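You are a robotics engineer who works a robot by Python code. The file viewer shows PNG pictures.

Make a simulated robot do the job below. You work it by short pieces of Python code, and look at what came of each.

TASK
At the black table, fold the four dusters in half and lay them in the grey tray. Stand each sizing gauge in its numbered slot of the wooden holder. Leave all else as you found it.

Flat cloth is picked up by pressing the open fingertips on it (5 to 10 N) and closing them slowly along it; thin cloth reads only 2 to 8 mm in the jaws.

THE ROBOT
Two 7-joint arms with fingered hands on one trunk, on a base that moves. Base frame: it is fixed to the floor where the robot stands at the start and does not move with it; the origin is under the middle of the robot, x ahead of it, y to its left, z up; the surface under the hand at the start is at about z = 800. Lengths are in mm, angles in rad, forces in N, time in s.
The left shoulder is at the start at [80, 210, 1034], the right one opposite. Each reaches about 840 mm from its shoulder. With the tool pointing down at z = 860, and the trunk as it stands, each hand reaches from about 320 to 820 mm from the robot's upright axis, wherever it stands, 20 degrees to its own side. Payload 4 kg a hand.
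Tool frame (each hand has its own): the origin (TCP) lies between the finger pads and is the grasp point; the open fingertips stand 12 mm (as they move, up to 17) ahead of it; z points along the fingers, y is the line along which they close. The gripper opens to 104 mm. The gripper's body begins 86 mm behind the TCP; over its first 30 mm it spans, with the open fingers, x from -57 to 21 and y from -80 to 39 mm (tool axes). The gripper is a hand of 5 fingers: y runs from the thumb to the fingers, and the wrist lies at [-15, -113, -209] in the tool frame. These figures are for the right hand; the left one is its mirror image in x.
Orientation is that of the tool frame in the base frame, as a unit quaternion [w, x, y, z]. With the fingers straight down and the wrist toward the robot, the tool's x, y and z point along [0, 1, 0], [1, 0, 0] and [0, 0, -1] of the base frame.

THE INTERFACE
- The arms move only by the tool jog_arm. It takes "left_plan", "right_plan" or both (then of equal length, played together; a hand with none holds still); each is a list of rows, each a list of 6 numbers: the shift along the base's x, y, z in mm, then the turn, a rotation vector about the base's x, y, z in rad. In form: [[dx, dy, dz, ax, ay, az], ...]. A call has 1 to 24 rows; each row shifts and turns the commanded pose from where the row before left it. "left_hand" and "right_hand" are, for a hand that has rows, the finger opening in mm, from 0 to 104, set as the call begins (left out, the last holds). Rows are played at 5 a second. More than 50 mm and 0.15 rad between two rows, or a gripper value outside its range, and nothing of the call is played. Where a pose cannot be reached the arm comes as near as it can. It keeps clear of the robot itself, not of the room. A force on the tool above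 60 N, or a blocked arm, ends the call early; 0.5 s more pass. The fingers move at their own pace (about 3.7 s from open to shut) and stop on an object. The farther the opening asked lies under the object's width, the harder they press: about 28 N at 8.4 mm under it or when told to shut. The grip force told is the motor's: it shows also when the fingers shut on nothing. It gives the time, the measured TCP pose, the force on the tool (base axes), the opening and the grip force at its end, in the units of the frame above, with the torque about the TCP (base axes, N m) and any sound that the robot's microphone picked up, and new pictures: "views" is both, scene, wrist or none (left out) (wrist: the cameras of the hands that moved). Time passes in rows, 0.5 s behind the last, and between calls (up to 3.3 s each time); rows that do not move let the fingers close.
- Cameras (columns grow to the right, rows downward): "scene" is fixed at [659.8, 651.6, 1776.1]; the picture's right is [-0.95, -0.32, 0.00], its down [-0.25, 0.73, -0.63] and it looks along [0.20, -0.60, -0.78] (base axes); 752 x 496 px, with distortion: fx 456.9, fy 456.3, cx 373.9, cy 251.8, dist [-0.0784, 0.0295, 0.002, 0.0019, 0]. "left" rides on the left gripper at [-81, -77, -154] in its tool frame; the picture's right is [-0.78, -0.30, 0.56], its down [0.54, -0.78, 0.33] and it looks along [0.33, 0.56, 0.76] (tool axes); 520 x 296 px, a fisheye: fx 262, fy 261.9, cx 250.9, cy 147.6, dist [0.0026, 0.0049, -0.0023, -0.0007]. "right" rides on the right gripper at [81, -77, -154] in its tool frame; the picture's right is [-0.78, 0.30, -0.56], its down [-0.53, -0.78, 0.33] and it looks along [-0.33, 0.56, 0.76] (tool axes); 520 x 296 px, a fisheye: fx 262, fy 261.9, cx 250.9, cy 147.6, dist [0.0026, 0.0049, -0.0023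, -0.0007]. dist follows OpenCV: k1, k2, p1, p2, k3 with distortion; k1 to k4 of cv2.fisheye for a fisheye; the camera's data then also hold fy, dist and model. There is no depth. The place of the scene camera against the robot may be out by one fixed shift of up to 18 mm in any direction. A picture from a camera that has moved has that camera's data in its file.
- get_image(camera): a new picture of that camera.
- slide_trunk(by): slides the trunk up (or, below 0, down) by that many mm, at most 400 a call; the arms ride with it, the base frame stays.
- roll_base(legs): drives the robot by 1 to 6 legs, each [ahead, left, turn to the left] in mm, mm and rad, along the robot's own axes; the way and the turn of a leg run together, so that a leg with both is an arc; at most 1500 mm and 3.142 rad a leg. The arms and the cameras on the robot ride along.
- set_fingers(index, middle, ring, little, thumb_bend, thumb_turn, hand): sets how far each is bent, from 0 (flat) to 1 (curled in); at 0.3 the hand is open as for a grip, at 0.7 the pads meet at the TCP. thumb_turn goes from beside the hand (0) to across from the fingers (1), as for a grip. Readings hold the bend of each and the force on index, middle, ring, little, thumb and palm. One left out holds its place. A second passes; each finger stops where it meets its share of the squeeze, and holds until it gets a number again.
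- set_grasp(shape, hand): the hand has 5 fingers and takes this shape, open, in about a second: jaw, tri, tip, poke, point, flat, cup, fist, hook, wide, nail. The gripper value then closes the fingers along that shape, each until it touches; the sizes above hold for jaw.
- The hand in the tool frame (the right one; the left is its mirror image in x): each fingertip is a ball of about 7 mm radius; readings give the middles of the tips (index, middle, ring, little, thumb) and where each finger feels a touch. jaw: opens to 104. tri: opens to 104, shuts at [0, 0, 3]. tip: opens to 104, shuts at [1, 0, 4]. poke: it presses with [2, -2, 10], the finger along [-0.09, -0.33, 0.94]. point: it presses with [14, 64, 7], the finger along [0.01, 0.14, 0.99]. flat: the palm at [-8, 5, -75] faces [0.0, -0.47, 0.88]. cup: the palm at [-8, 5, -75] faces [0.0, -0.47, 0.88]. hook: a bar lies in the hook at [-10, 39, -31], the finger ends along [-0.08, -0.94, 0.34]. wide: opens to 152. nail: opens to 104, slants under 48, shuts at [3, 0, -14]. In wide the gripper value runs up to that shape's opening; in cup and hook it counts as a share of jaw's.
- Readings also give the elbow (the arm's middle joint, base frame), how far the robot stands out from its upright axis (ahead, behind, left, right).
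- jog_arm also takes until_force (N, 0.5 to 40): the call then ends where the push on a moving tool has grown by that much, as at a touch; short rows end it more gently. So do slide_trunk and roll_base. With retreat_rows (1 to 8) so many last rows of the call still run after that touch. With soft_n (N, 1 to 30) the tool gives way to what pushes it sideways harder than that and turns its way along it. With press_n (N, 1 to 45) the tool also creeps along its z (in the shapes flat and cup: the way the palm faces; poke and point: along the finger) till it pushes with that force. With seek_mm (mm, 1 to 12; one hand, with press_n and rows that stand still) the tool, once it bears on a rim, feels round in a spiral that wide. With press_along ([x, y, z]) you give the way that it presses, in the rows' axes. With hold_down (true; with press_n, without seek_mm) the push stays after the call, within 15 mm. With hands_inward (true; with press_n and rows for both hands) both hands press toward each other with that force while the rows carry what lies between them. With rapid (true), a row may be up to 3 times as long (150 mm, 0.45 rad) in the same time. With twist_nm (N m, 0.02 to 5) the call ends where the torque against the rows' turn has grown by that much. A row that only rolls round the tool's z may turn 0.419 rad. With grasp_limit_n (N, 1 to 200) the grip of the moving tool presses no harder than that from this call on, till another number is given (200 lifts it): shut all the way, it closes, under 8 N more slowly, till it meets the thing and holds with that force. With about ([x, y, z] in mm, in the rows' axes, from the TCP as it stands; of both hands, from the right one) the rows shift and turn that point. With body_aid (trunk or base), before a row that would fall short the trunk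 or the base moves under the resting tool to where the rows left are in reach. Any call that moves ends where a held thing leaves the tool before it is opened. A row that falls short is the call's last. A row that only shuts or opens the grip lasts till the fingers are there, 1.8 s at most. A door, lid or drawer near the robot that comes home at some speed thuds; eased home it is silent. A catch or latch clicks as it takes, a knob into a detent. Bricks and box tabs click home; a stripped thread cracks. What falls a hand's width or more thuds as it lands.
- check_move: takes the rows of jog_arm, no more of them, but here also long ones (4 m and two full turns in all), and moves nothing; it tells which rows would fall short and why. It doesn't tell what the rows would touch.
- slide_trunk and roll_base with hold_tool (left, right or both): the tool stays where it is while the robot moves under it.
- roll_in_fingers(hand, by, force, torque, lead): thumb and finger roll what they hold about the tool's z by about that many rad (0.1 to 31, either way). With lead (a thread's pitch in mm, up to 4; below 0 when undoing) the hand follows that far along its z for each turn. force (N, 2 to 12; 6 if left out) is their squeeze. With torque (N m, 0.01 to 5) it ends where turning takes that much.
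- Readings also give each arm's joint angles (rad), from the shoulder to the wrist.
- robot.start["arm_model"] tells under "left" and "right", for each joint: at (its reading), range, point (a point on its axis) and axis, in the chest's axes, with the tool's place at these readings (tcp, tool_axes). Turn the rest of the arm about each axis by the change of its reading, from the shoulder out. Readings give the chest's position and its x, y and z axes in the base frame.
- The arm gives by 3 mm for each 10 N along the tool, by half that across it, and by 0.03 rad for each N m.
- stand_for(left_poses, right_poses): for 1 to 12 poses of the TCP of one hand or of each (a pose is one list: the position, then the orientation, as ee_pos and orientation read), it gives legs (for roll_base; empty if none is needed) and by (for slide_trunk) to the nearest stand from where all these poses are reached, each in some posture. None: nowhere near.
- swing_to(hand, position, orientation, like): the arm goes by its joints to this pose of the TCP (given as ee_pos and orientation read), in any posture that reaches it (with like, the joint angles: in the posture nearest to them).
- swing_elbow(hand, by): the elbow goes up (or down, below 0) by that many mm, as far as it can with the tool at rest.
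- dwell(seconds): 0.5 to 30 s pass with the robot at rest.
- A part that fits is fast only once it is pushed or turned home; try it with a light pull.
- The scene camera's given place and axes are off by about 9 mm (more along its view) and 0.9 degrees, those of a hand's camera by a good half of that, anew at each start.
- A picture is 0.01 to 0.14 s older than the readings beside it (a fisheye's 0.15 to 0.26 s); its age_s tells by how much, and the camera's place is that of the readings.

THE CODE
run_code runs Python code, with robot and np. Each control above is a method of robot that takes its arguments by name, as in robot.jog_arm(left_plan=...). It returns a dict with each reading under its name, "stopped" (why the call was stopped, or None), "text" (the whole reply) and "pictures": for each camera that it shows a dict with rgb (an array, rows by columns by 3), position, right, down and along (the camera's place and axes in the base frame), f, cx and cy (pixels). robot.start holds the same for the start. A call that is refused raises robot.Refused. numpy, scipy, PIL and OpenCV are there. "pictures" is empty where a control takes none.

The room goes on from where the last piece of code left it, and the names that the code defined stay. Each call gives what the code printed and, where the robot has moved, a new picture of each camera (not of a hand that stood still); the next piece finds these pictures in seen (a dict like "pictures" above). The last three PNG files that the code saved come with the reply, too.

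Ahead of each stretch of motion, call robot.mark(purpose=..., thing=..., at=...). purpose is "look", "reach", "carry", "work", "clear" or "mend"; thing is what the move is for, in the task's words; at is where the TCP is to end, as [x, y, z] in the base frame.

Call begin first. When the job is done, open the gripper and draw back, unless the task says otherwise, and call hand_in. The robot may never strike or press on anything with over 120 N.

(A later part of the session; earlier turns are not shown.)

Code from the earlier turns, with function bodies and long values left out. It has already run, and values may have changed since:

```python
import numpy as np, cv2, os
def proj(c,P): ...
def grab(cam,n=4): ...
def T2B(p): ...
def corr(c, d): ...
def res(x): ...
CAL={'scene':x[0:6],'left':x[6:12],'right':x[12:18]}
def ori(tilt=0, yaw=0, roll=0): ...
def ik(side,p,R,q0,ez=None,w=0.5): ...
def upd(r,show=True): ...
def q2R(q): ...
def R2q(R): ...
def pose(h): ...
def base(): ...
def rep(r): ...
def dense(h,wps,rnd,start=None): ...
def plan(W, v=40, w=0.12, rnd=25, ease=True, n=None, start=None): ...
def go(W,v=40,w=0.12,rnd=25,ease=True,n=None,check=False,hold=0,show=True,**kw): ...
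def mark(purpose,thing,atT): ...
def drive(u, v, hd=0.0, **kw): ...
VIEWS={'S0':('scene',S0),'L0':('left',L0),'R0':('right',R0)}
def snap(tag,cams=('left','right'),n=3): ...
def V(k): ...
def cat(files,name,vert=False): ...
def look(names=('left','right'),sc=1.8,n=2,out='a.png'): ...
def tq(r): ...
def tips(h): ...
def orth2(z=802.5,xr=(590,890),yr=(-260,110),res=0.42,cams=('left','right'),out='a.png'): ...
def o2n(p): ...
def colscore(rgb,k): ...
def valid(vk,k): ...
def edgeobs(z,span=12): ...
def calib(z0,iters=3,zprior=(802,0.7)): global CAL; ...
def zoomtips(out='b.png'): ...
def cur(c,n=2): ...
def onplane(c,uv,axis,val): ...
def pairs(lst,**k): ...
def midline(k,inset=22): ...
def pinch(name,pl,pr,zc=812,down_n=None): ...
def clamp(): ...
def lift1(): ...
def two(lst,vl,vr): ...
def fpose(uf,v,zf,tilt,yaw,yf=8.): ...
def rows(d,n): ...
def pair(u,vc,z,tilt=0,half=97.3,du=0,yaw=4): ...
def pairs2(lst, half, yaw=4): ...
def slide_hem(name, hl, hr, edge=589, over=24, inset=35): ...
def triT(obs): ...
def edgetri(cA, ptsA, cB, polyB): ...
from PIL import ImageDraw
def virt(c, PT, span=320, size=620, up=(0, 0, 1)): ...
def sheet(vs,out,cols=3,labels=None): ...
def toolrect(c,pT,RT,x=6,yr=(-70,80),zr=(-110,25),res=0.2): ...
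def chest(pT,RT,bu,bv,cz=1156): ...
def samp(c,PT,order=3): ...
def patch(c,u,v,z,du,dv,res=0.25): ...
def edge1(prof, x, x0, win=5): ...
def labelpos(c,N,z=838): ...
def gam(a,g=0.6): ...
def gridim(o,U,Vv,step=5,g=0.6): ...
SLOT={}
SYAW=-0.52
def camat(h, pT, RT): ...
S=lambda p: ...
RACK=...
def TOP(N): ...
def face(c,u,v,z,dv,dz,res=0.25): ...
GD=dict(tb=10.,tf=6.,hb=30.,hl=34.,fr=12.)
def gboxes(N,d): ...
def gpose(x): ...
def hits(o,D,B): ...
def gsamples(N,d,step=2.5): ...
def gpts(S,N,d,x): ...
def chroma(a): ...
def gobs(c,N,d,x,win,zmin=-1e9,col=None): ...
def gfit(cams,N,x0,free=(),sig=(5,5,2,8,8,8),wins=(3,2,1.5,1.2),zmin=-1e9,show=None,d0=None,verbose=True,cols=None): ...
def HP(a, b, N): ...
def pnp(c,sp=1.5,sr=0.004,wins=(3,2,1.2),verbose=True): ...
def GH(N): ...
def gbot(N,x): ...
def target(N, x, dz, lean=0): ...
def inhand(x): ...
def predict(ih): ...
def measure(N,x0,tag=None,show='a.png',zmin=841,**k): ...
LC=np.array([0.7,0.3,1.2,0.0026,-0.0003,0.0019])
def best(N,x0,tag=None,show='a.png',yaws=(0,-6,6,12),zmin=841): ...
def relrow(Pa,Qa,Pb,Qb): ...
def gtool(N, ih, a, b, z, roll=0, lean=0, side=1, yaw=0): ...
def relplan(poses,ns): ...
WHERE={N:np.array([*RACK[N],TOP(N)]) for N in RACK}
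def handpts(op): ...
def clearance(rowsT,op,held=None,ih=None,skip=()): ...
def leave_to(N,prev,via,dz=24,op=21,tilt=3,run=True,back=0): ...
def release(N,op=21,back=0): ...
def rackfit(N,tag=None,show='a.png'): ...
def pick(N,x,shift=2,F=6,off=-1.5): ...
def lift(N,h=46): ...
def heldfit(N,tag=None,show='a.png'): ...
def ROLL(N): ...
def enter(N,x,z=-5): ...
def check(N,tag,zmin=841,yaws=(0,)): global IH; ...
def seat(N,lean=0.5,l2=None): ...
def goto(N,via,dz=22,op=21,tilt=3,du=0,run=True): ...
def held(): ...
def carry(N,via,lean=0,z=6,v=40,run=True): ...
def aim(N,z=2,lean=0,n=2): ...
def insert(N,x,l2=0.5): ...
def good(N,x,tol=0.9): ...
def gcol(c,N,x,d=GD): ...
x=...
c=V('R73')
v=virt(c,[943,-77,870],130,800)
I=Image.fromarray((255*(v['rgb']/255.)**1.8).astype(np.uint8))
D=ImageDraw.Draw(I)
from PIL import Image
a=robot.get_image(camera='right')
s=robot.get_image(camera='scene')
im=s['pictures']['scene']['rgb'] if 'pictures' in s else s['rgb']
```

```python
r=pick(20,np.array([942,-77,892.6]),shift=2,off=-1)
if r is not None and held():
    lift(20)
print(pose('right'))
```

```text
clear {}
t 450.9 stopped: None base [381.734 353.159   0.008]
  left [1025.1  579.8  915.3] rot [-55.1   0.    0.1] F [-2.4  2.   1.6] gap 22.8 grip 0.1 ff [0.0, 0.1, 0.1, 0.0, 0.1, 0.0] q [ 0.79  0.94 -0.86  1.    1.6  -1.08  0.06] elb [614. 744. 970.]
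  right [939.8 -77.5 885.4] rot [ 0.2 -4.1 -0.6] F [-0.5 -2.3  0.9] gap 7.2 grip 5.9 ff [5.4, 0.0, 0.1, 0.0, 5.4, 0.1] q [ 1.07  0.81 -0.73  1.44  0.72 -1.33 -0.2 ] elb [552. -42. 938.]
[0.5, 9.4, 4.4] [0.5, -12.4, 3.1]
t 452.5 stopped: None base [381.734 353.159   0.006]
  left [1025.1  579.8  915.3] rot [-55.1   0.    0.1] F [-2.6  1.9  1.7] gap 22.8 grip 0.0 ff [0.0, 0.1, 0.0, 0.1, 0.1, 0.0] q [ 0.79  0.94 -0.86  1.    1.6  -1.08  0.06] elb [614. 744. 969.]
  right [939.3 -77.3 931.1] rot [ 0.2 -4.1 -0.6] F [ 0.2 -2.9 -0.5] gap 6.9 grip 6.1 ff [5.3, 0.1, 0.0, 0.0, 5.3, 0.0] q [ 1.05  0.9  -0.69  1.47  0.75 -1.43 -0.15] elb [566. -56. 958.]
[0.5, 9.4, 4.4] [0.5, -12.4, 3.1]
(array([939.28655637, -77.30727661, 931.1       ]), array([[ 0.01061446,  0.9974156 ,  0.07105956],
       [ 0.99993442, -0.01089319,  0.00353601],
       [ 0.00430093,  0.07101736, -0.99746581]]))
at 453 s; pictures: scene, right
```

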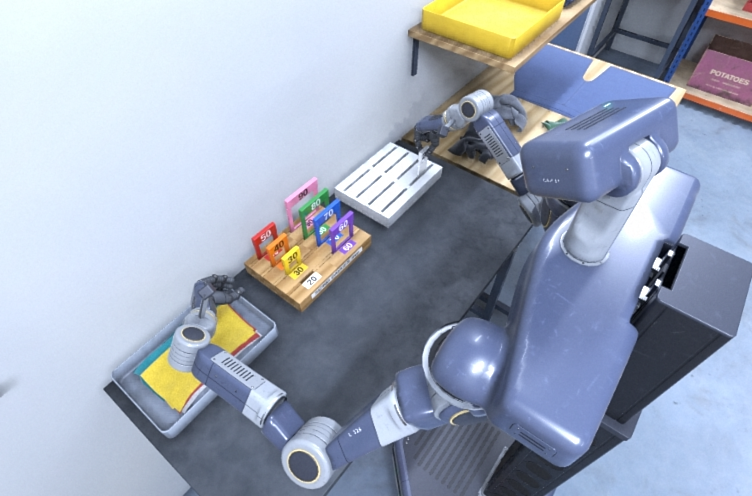

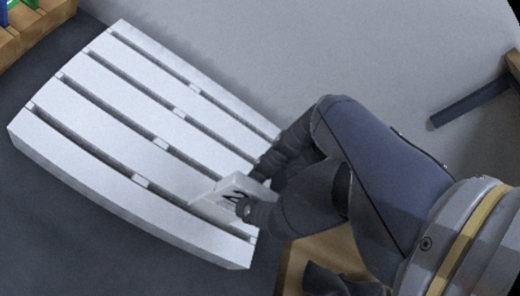

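```python
from PIL import ImageDraw
def overlay(cams,N,x,f='a.png',size=None):
    ims=[]
    for c in cams:
        v=virt(c,x[:3]-[0,0,(N+64)/2],size or N+120,800); I=Image.fromarray(v['rgb']); D=ImageDraw.Draw(I)
        for a in proj(v,T2B(gpts(gsamples(N,GD,2.5),N,GD,x))): D.point(tuple(a),fill=(255,0,0))
        ims.append(np.array(I))
    sheet(ims,f,len(ims))
P,Q=pose('right')
x=np.r_[P+Q@[0,-1.5,-7.5],1,-0.6,0]
IH=inhand(x); print(x,IH[0],GH(20),GD)
a=grab('right',6); VIEWS['R74']=('right',a)
overlay([corr(a,CAL['right'])],20,x)
for via in ([[935,20,950],[905,150,965],[895,300,965],[930,410,950]],[[940,40,965],[948,190,1025],[950,330,1028],[953,410,960]],[[925,40,948],[885,200,952],[885,340,950],[925,405,942]]):
    carry(20,[np.array(p,float) for p in via],run=False)
```

```text
[937.25748629 -77.31745689 938.4744675    1.          -0.6
   0.        ] [-0.  -1.5 -7.5] 83.5 {'tb': 10.0, 'tf': 5.8, 'hb': 30.0, 'hl': 33.5, 'fr': 11.8}
18 rows to [956. 430. 924.] ; clear {'rack': (10.6, 0), 'holder': (2.0, 17)}
19 rows to [956. 430. 924.] ; clear {'rack': (10.8, 0), 60: (-1.0, 12), 'holder': (2.0, 18)}
18 rows to [956. 430. 924.] ; clear {'rack': (10.4, 0), 'holder': (2.0, 17)}
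at 453 s; pictures: a.png
```

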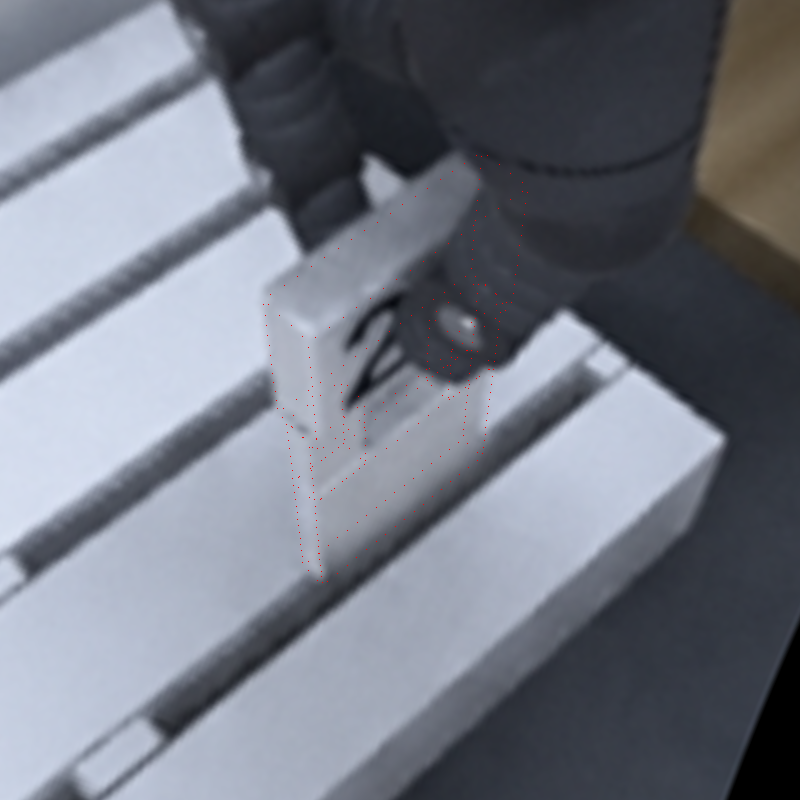

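```python
r=carry(20,[np.array(p,float) for p in [[932,20,945],[905,160,952],[898,300,952],[930,410,942]]],z=7)
if r is not None:
    x=check(20,'75',yaws=(0,-3,3))
```

```text
18 rows to [956. 430. 925.] ; clear {'rack': (10.4, 0), 'holder': (3.0, 17)}
t 456.8 stopped: None base [381.734 353.159   0.008]
  left [1025.2  581.   915. ] rot [-55.3   0.   -0. ] F [-2.2  0.7  1.5] gap 22.8 grip 0.0 ff [0.0, 0.0, 0.0, 0.0, 0.0, 0.0] q [ 0.79  0.94 -0.86  1.01  1.6  -1.08  0.05] elb [613. 743. 970.]
  right [955.7 429.3 925.4] rot [-6.7 -3.2 -0.2] F [-0.9 -1.6  2.1] gap 6.9 grip 5.8 ff [5.3, 0.0, 0.1, 0.1, 5.3, 0.0] q [-0.17  1.13 -0.98  1.23  0.23 -1.66  0.97] elb [ 729.  176. 1019.]
from the readings [953.8 430.1 932.8   0.1  -0.3  -6.9] [[-0.2, 21.1, 7.0], [-0.2, -0.6, 9.7], [-0.1, -22.2, 12.3]]
[(152, np.float64(1.6)), (139, np.float64(1.4)), (157, np.float64(1.7))]
20 n [75, 123] res 0.27 x [955.7 430.6 934.5  -0.5   1.7  -6.3] sd [0.1 0.2 0.3 0.1 0.3 0.3] {}
foot (left, mid, right) from the slot: [[0.4, 22.5, 8.9], [1.2, 0.8, 11.3], [2.1, -20.9, 13.7]]
at 457 s; pictures: scene, right, a.png
```

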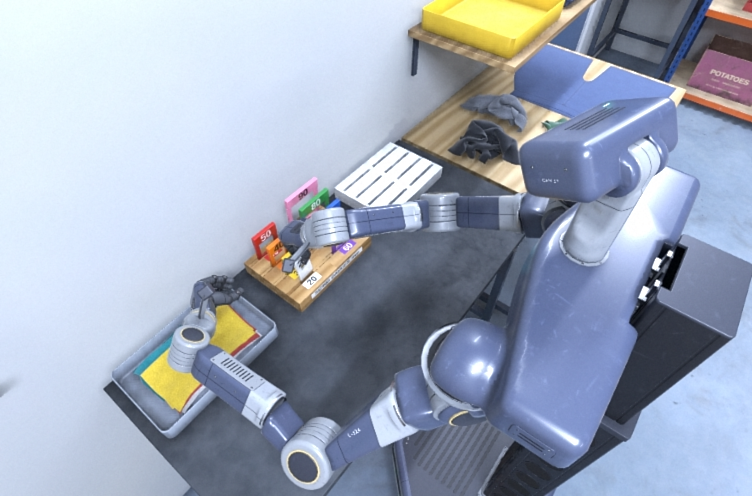

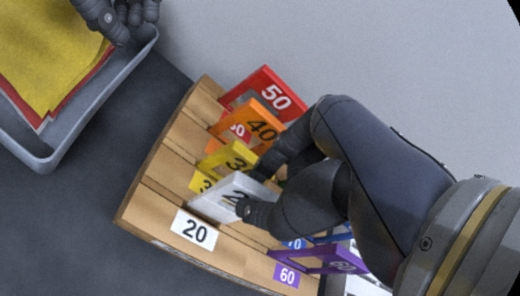

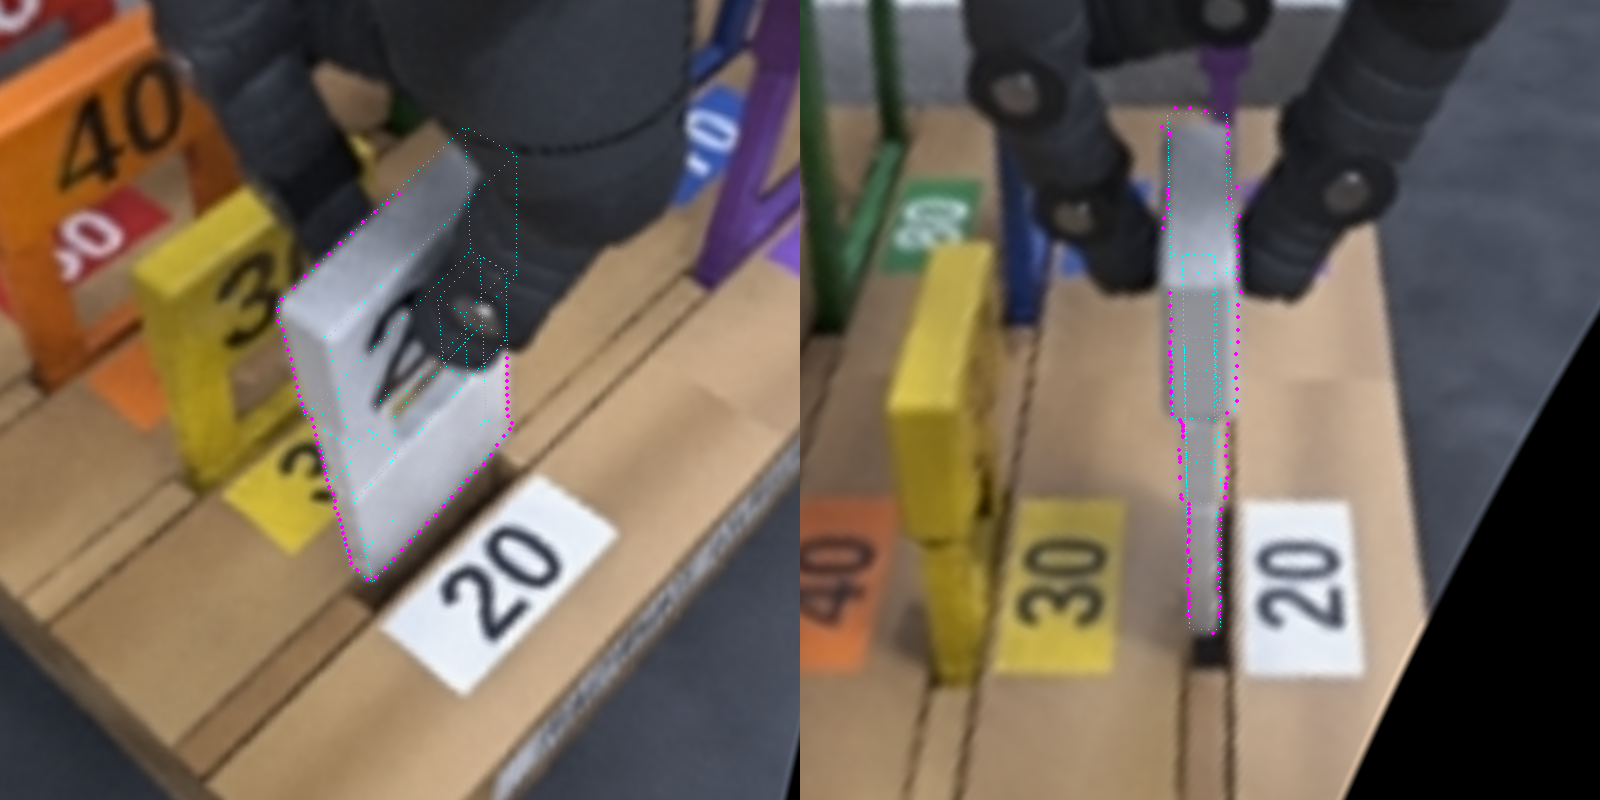

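```python
mark('carry','sizing gauge 20',gtool(20,IH,-.3,21.7,2,ROLL(20),0)[0])
aim(20)
x=check(20,'76',yaws=(0,-3,3)); print(good(20,x))
```

```text
t 457.7 None [0.5, 9.4, 4.4] [0.5, -12.4, 3.1]
from the readings [954.3 430.9 927.2   0.1  -0.9  -7.3] [[0.4, 21.4, 1.4], [0.3, -0.2, 4.2], [0.1, -21.9, 7.0]]
[(144, np.float64(-1.4)), (145, np.float64(-1.4)), (146, np.float64(-1.4))]
20 n [73, 110] res 0.22 x [954.1 428.7 926.2  -0.1  -1.4  -6.8] sd [0.2 0.3 0.3 0.1 0.3 0.3] {}
foot (left, mid, right) from the slot: [[-0.1, 19.8, 0.5], [-0.4, -1.8, 3.1], [-0.7, -23.5, 5.7]]
False
at 458 s; pictures: scene, right, a.png
```

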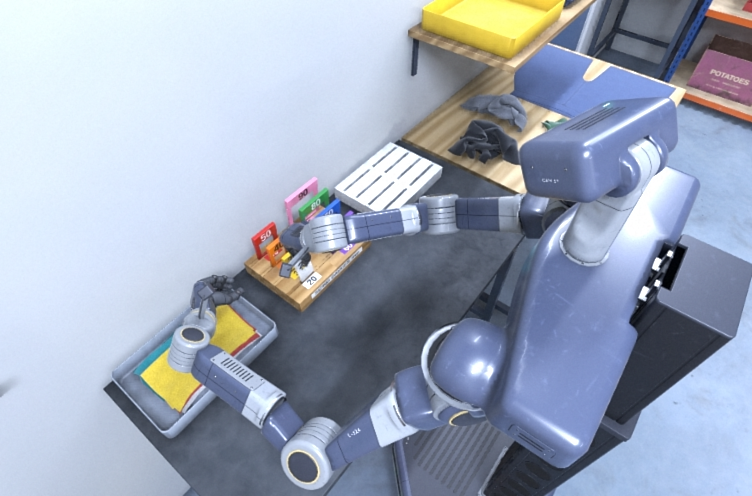

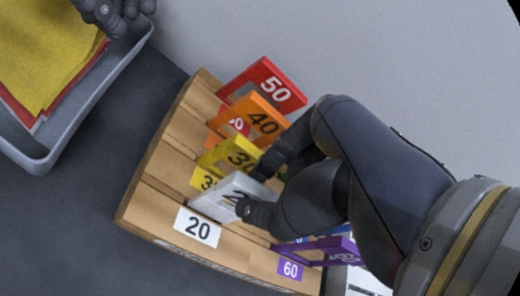

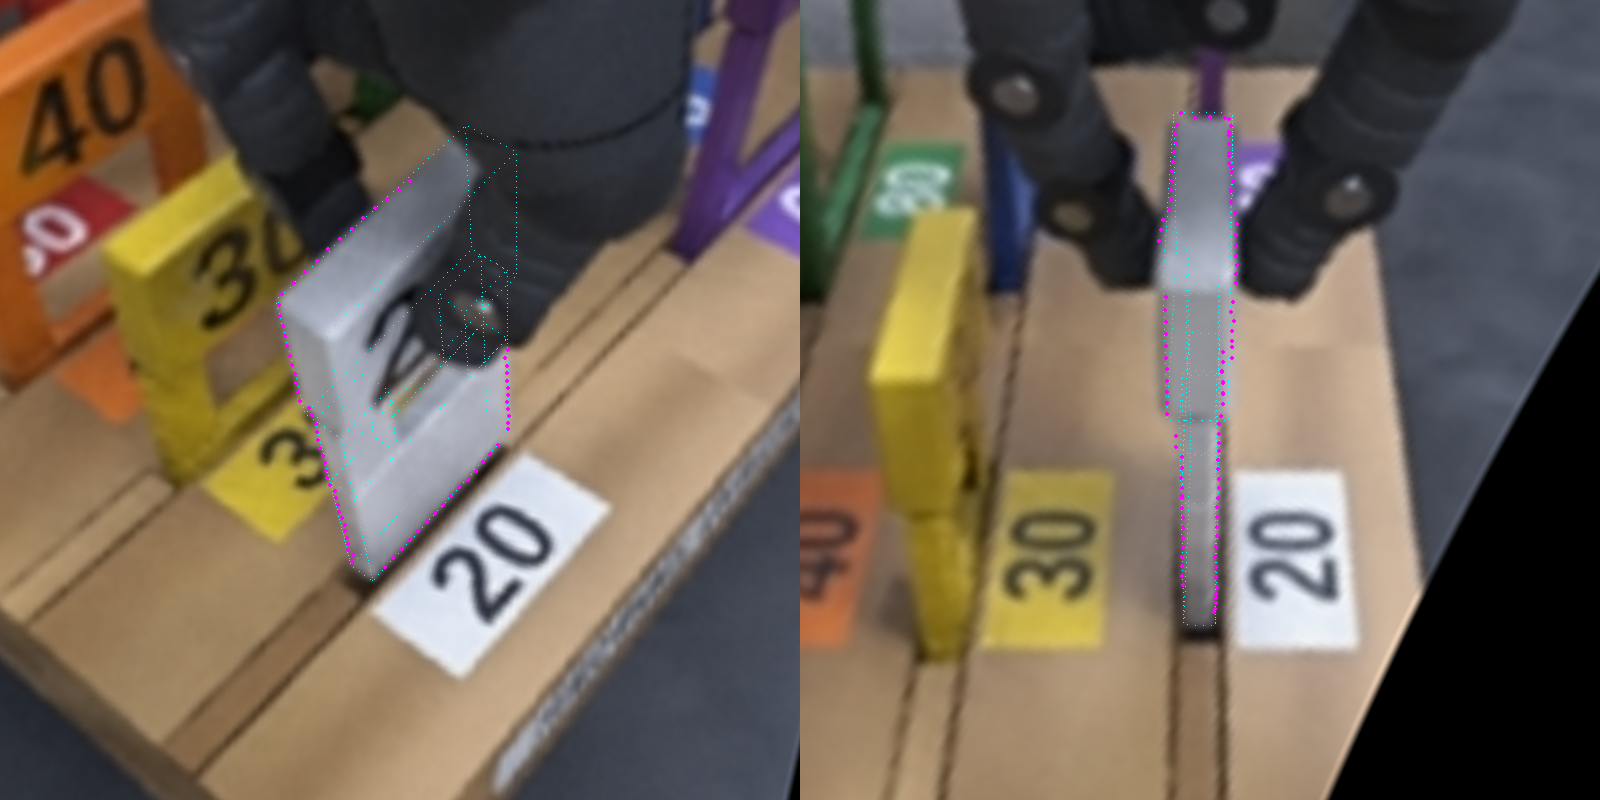

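```python
x2=x+[0,0.7,0.4,0,0,0]; IH=inhand(x2); print(gbot(20,x2))
insert(20,x2,l2=0.8)
x=check(20,'77',843)
```

```text
[[ -0.1  20.5   0.9]
 [ -0.4  -1.1   3.5]
 [ -0.7 -22.8   6.1]]
clear {30: (12.3, 14)}
t 461.4 stopped: stopped in row 15 (right hand): the force on the tool changed by as much as was asked; the commanded pose now lies on the row's line, as far along as the tool got base [381.734 353.159   0.008]
  left [1025.3  580.9  915.1] rot [-55.3   0.   -0. ] F [-2.4  0.4  1.6] gap 22.8 grip 0.0 ff [0.1, 0.1, 0.1, 0.0, 0.1, 0.1] q [ 0.79  0.94 -0.86  1.    1.6  -1.08  0.05] elb [613. 742. 970.]
  right [952.3 422.1 884.3] rot [-0.6 -4.3 -2. ] F [-0.  -0.9  2.2] gap 6.9 grip 6.0 ff [5.6, 0.0, 0.1, 0.0, 5.4, 0.0] q [-0.1   0.98 -0.98  1.31  0.16 -1.54  1.05] elb [708. 153. 982.]
from the readings [951.8 420.9 892.7   0.6  -0.4   0.2] [[-1.5, 22.4, -30.9], [-1.4, 0.6, -31.0], [-1.4, -21.2, -31.1]]
[(75, np.float64(-0.3))]
20 n [30, 55] res 0.17 x [950.8 420.9 895.1   3.2  -0.1  -0.9] sd [0.2 0.4 0.4 0.4 0.4 0.7] {}
foot (left, mid, right) from the slot: [[1.2, 20.8, -28.8], [1.4, -1.0, -28.5], [1.5, -22.8, -28.1]]
at 462 s; pictures: scene, right, a.png
```

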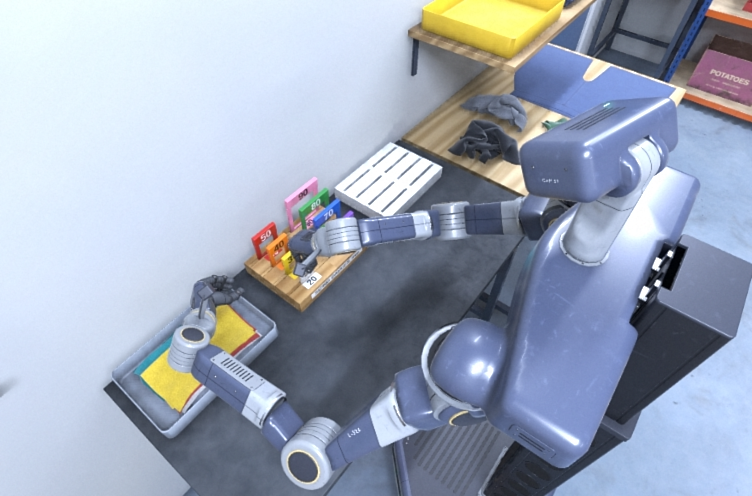

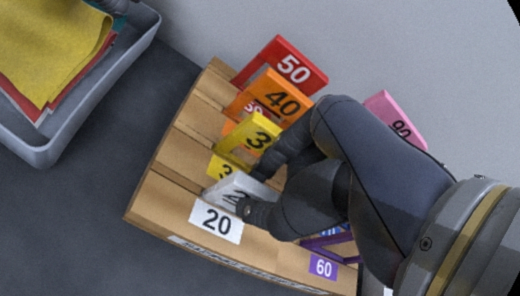

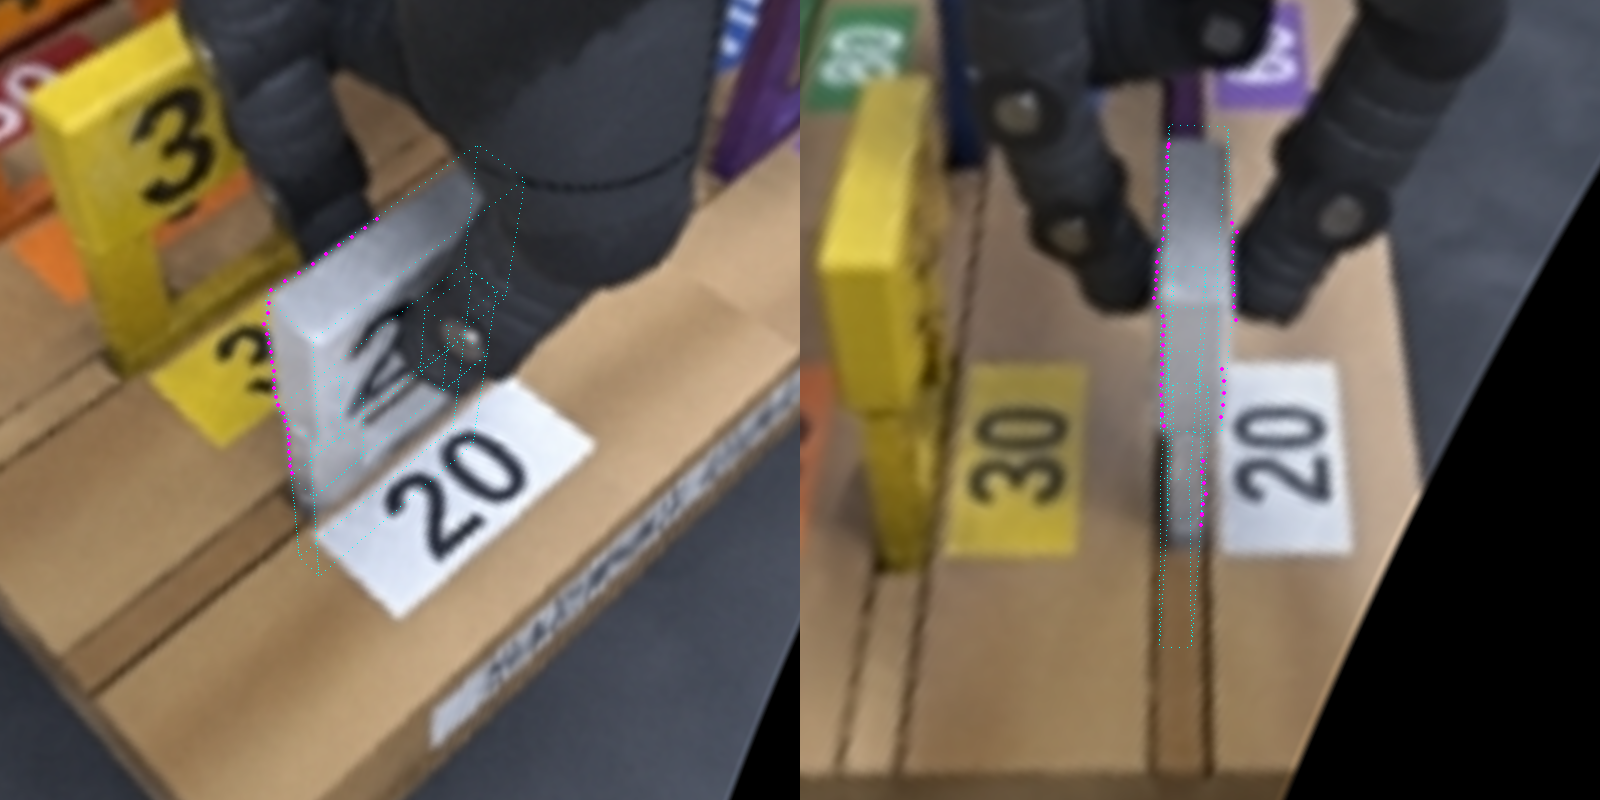

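```python
r=release(20)
WHERE[20]=np.array([952.5,420.6,892.6])
a,b=grab('right',4),grab('left',4)
cr,_=pnp(corr(a,CAL['right']),verbose=False); cl,_=pnp(corr(corr(b,CAL['left']),LC),sp=.7,sr=.003,verbose=False)
overlay([cr,cl],20,np.array([952.5,420.6,892.6,1.5,-.5,0]))
```

```text
t 464.2 stopped: None base [381.734 353.159   0.008]
  left [1025.2  581.   915. ] rot [-55.3   0.   -0. ] F [-2.6  0.4  1.4] gap 22.8 grip 0.1 ff [0.0, 0.0, 0.0, 0.0, 0.0, 0.0] q [ 0.79  0.94 -0.86  1.    1.6  -1.08  0.05] elb [613. 742. 970.]
  right [952.4 421.5 916.9] rot [-0.6 -4.3 -2. ] F [-0.7 -0.9  1.3] gap 18.3 grip 0.0 ff [0.0, 0.1, 0.0, 0.1, 0.0, 0.0] q [-0.11  1.04 -0.95  1.33  0.19 -1.61  1.02] elb [716. 157. 995.]
at 464 s; pictures: scene, right, a.png
```

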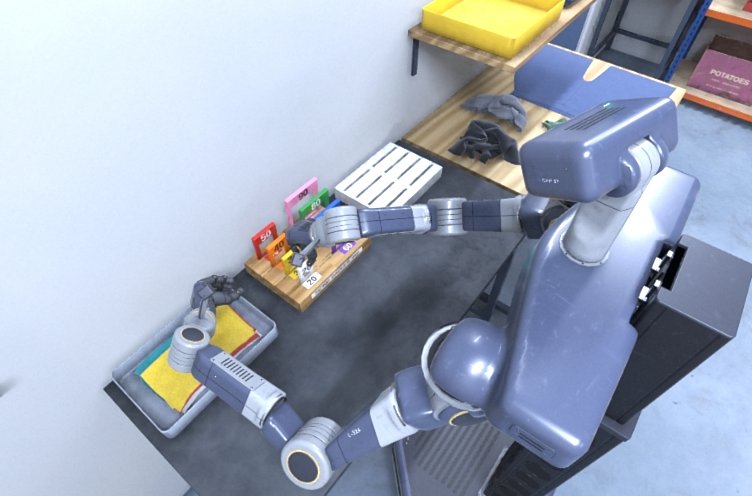

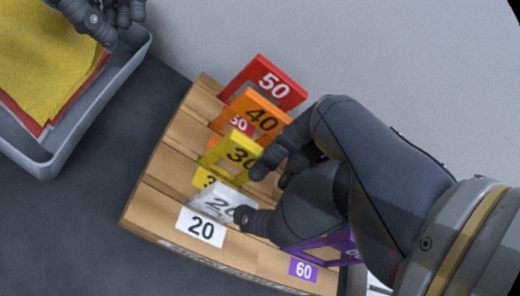

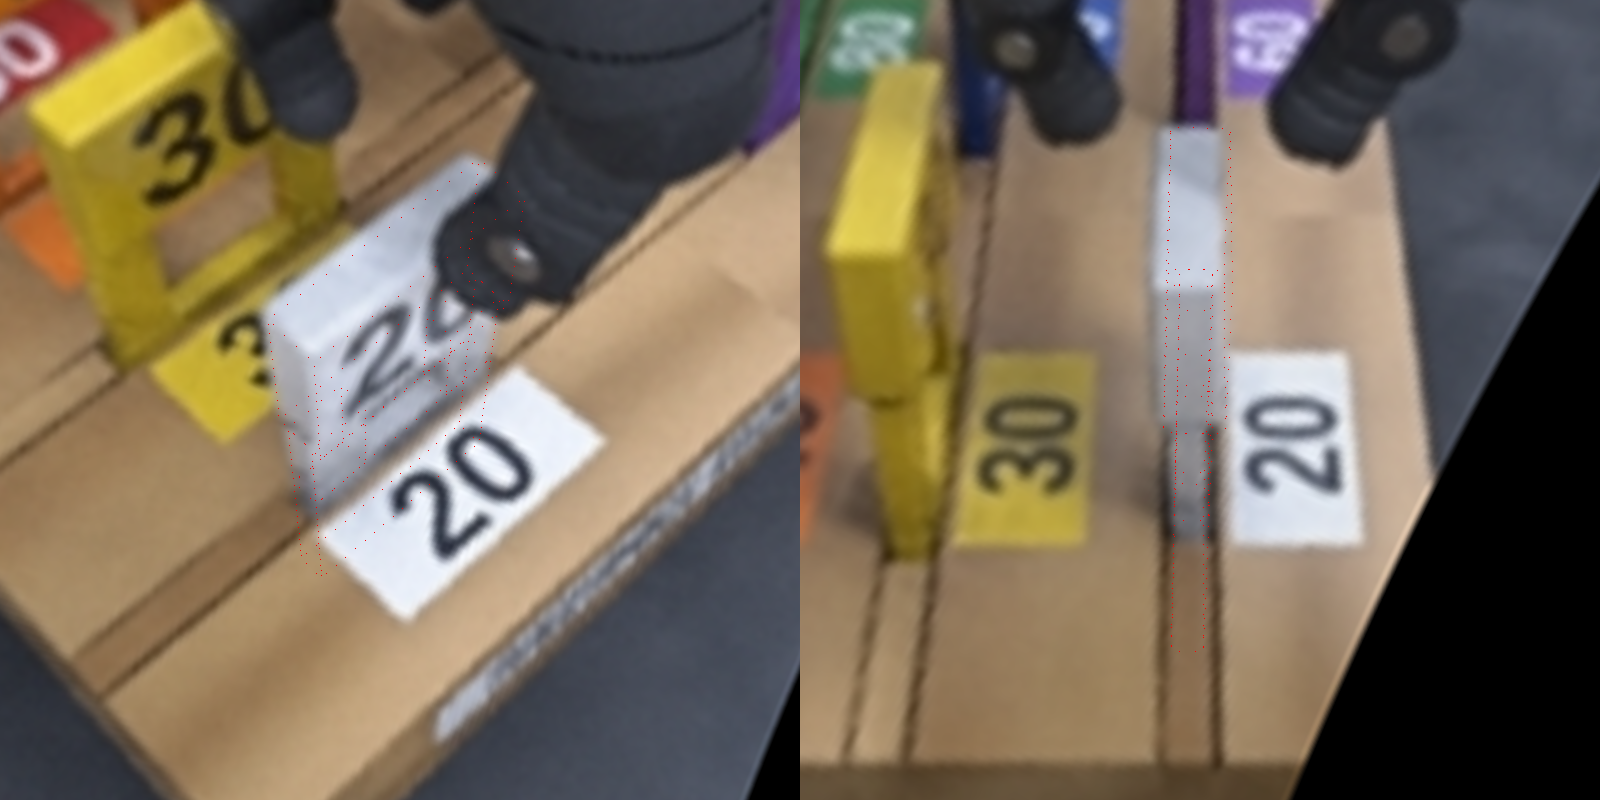

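```python
W={'right':[(np.array([925,412,965.]),ori(4,0,0)),(np.array([810,200,1000.]),ori(10,0,0))],
   'left':[(np.array([995,590,965.]),ori(2,0,-48)),(np.array([810,600,1000.]),ori(10,0,-15))]}
go(W,check=True)
pl=plan(W); print(len(pl['right']),clearance(pl['right'],40),clearance(pl['right'],70))
```

```text
10 rows: every row is in reach
10 {30: (18.1, 0), 20: (23.9, 0)} {30: (9.8, 0)}
at 464 s; pictures: scene
```

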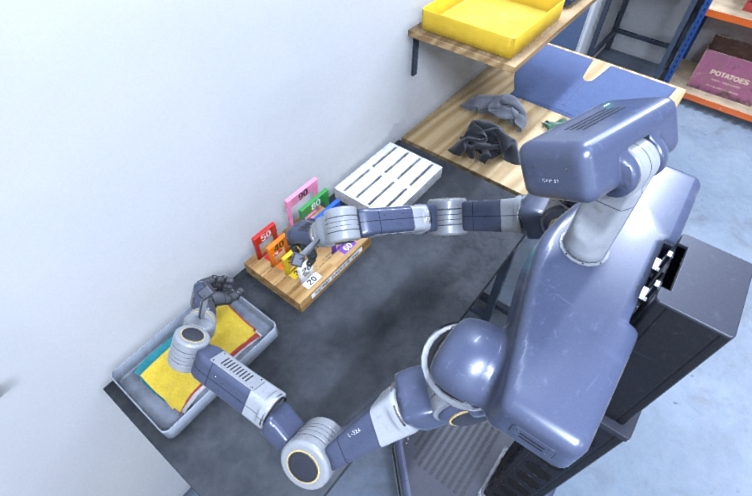

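```python
mark('clear','sizing gauges and grey tray',np.array([810,200,1000.]))
r=go(W,hold=2,right_hand=70,left_hand=70)
s=grab('scene',4)
I=Image.fromarray(s['rgb'])
I.crop((90,160,460,450)).resize((1480,1160),Image.LANCZOS).save('a.png')
a,b=grab('right',4),grab('left',4)
Image.fromarray(np.vstack([a['rgb'],b['rgb']])).resize((1040,1184),Image.LANCZOS).save('b.png')
```

```text
t 467.1 stopped: None base [381.734 353.159   0.006]
  left [ 809.4  599.3 1000.2] rot [-14.7 -10.1   1.2] F [2.9 0.3 1.4] gap 68.4 grip 0.1 ff [0.0, 0.1, 0.0, 0.1, 0.0, 0.0] q [ 1.39  0.97 -1.11  2.26  1.01 -1.45  0.63] elb [484. 806. 981.]
  right [809.8 200.1 999.6] rot [ -0.1 -10.    0.2] F [ 1.4 -0.2  0.9] gap 71.7 grip 0.0 ff [0.0, 0.0, 0.0, 0.1, 0.0, 0.1] q [ 0.61  0.81 -0.89  2.33  0.36 -2.    0.67] elb [626.  13. 942.]
at 467 s; pictures: scene, right, left, a.png, b.png
```

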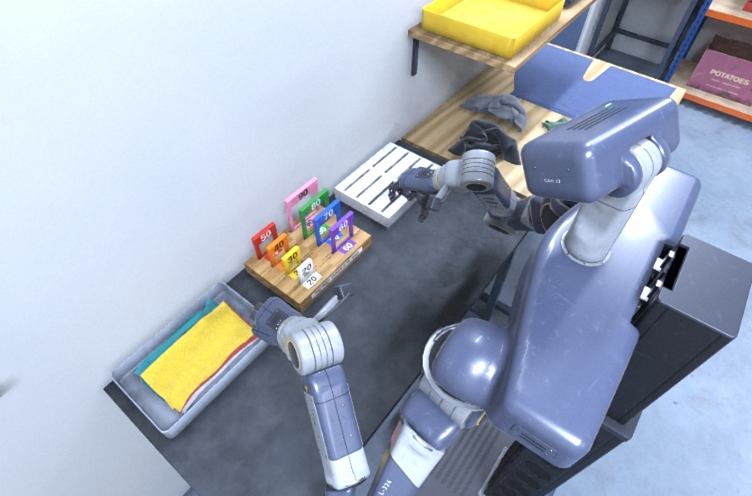

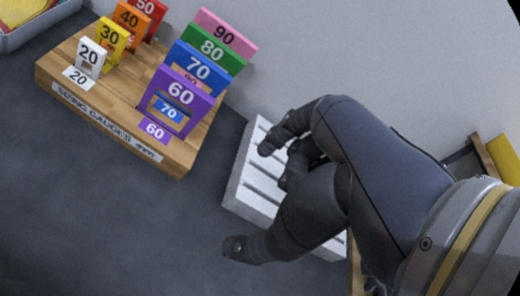

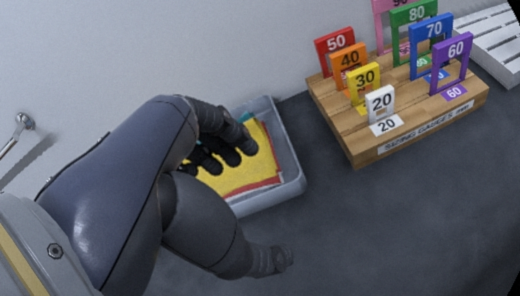

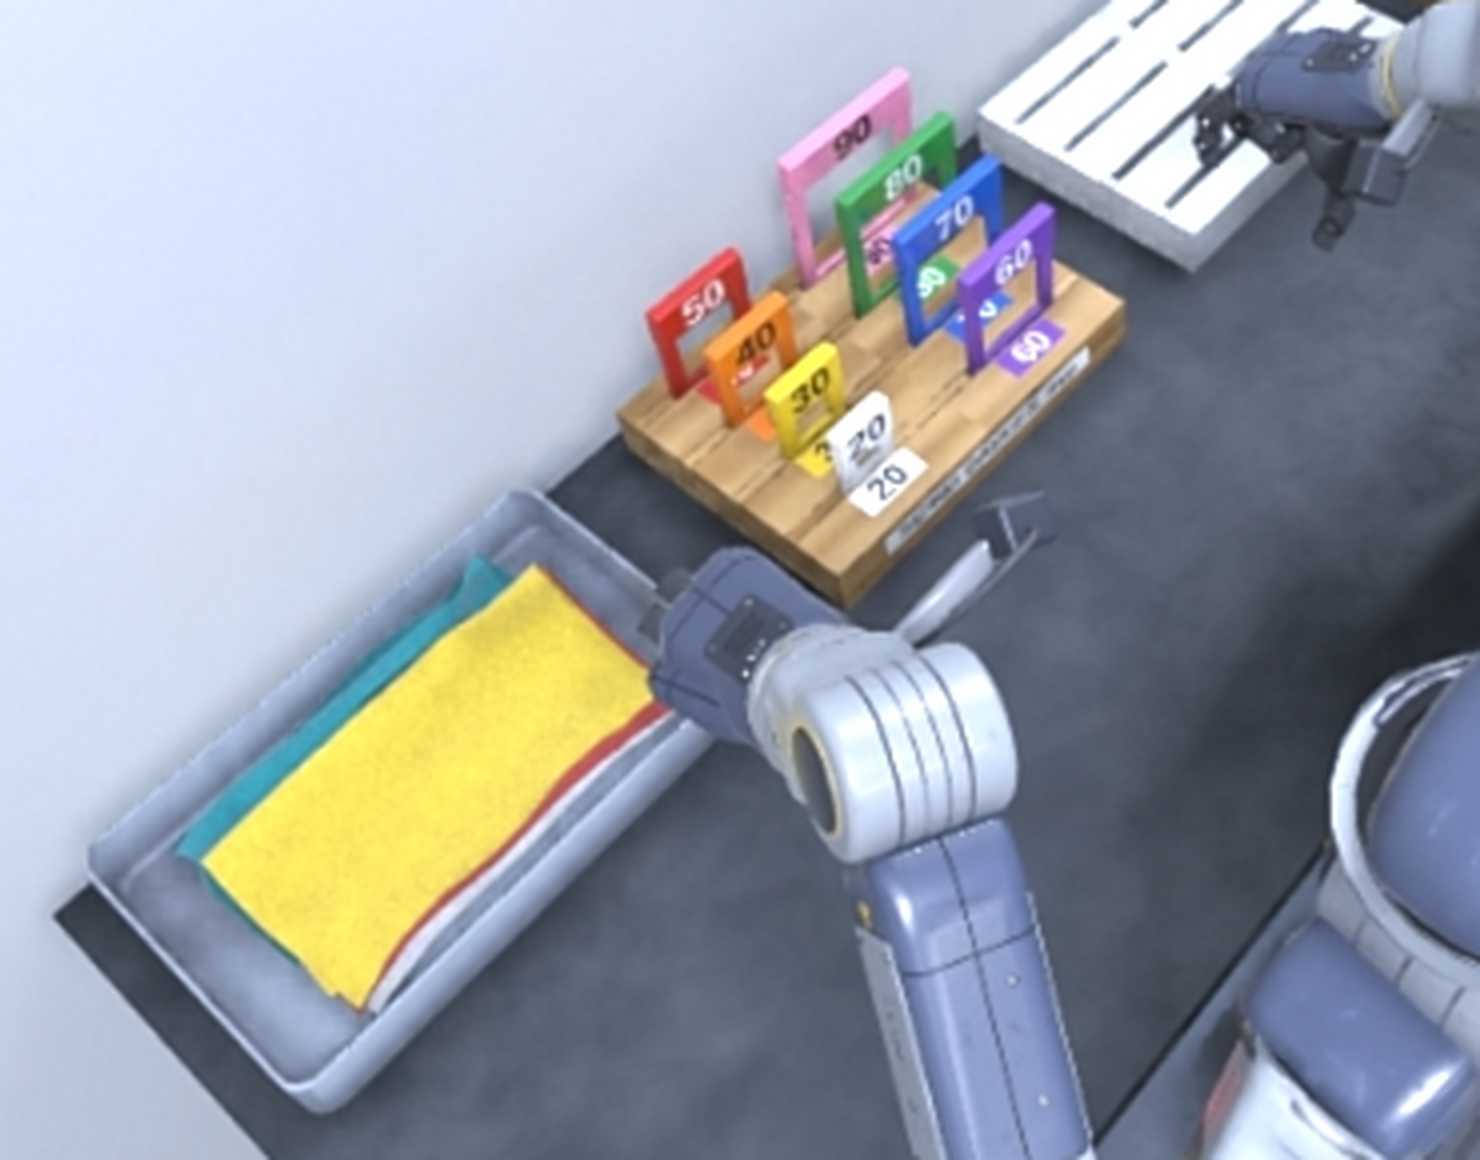

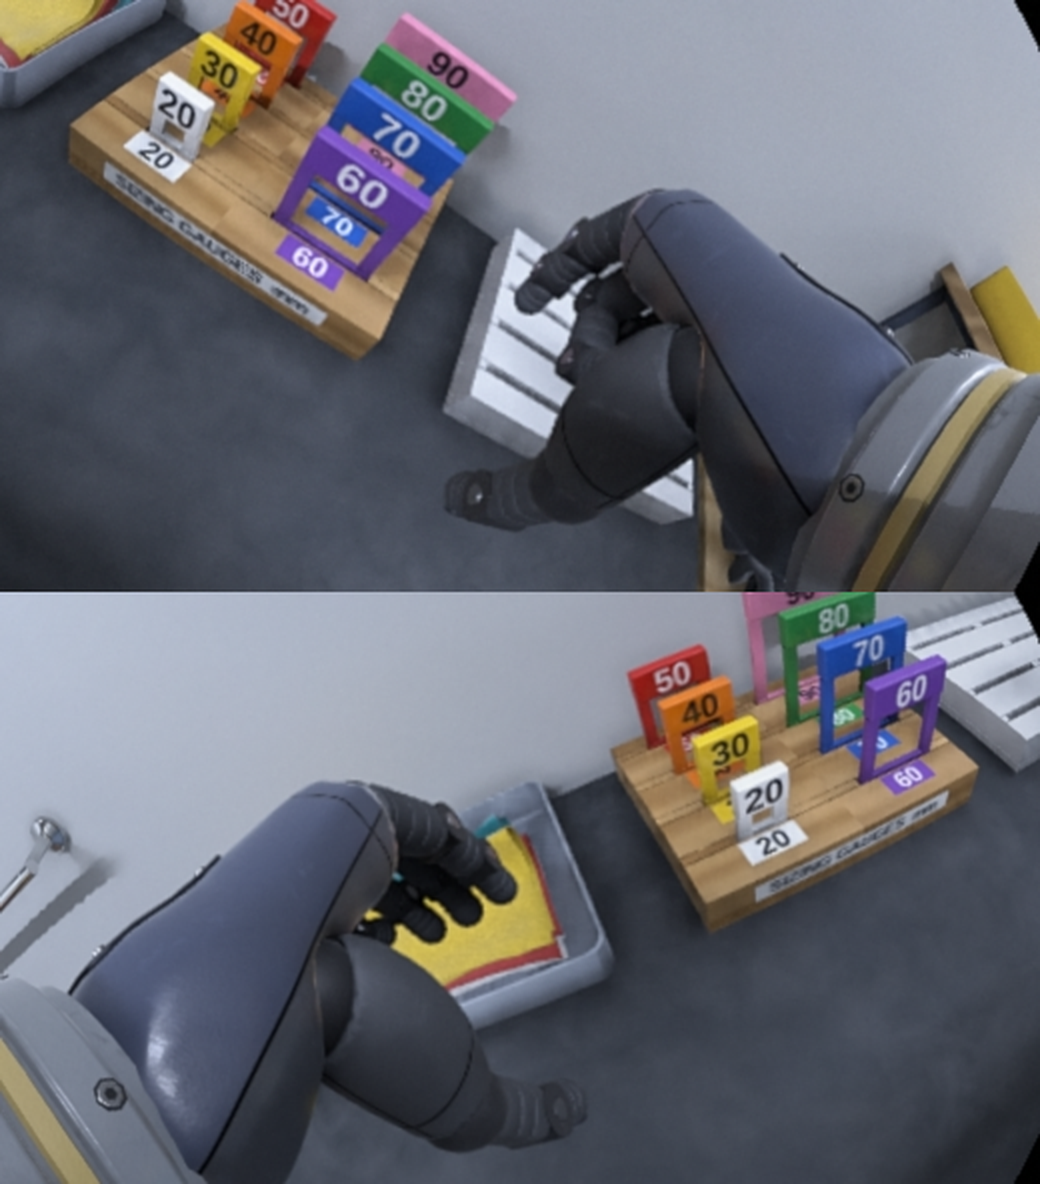

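Request:
hand_in()

```text
Handed in.
```

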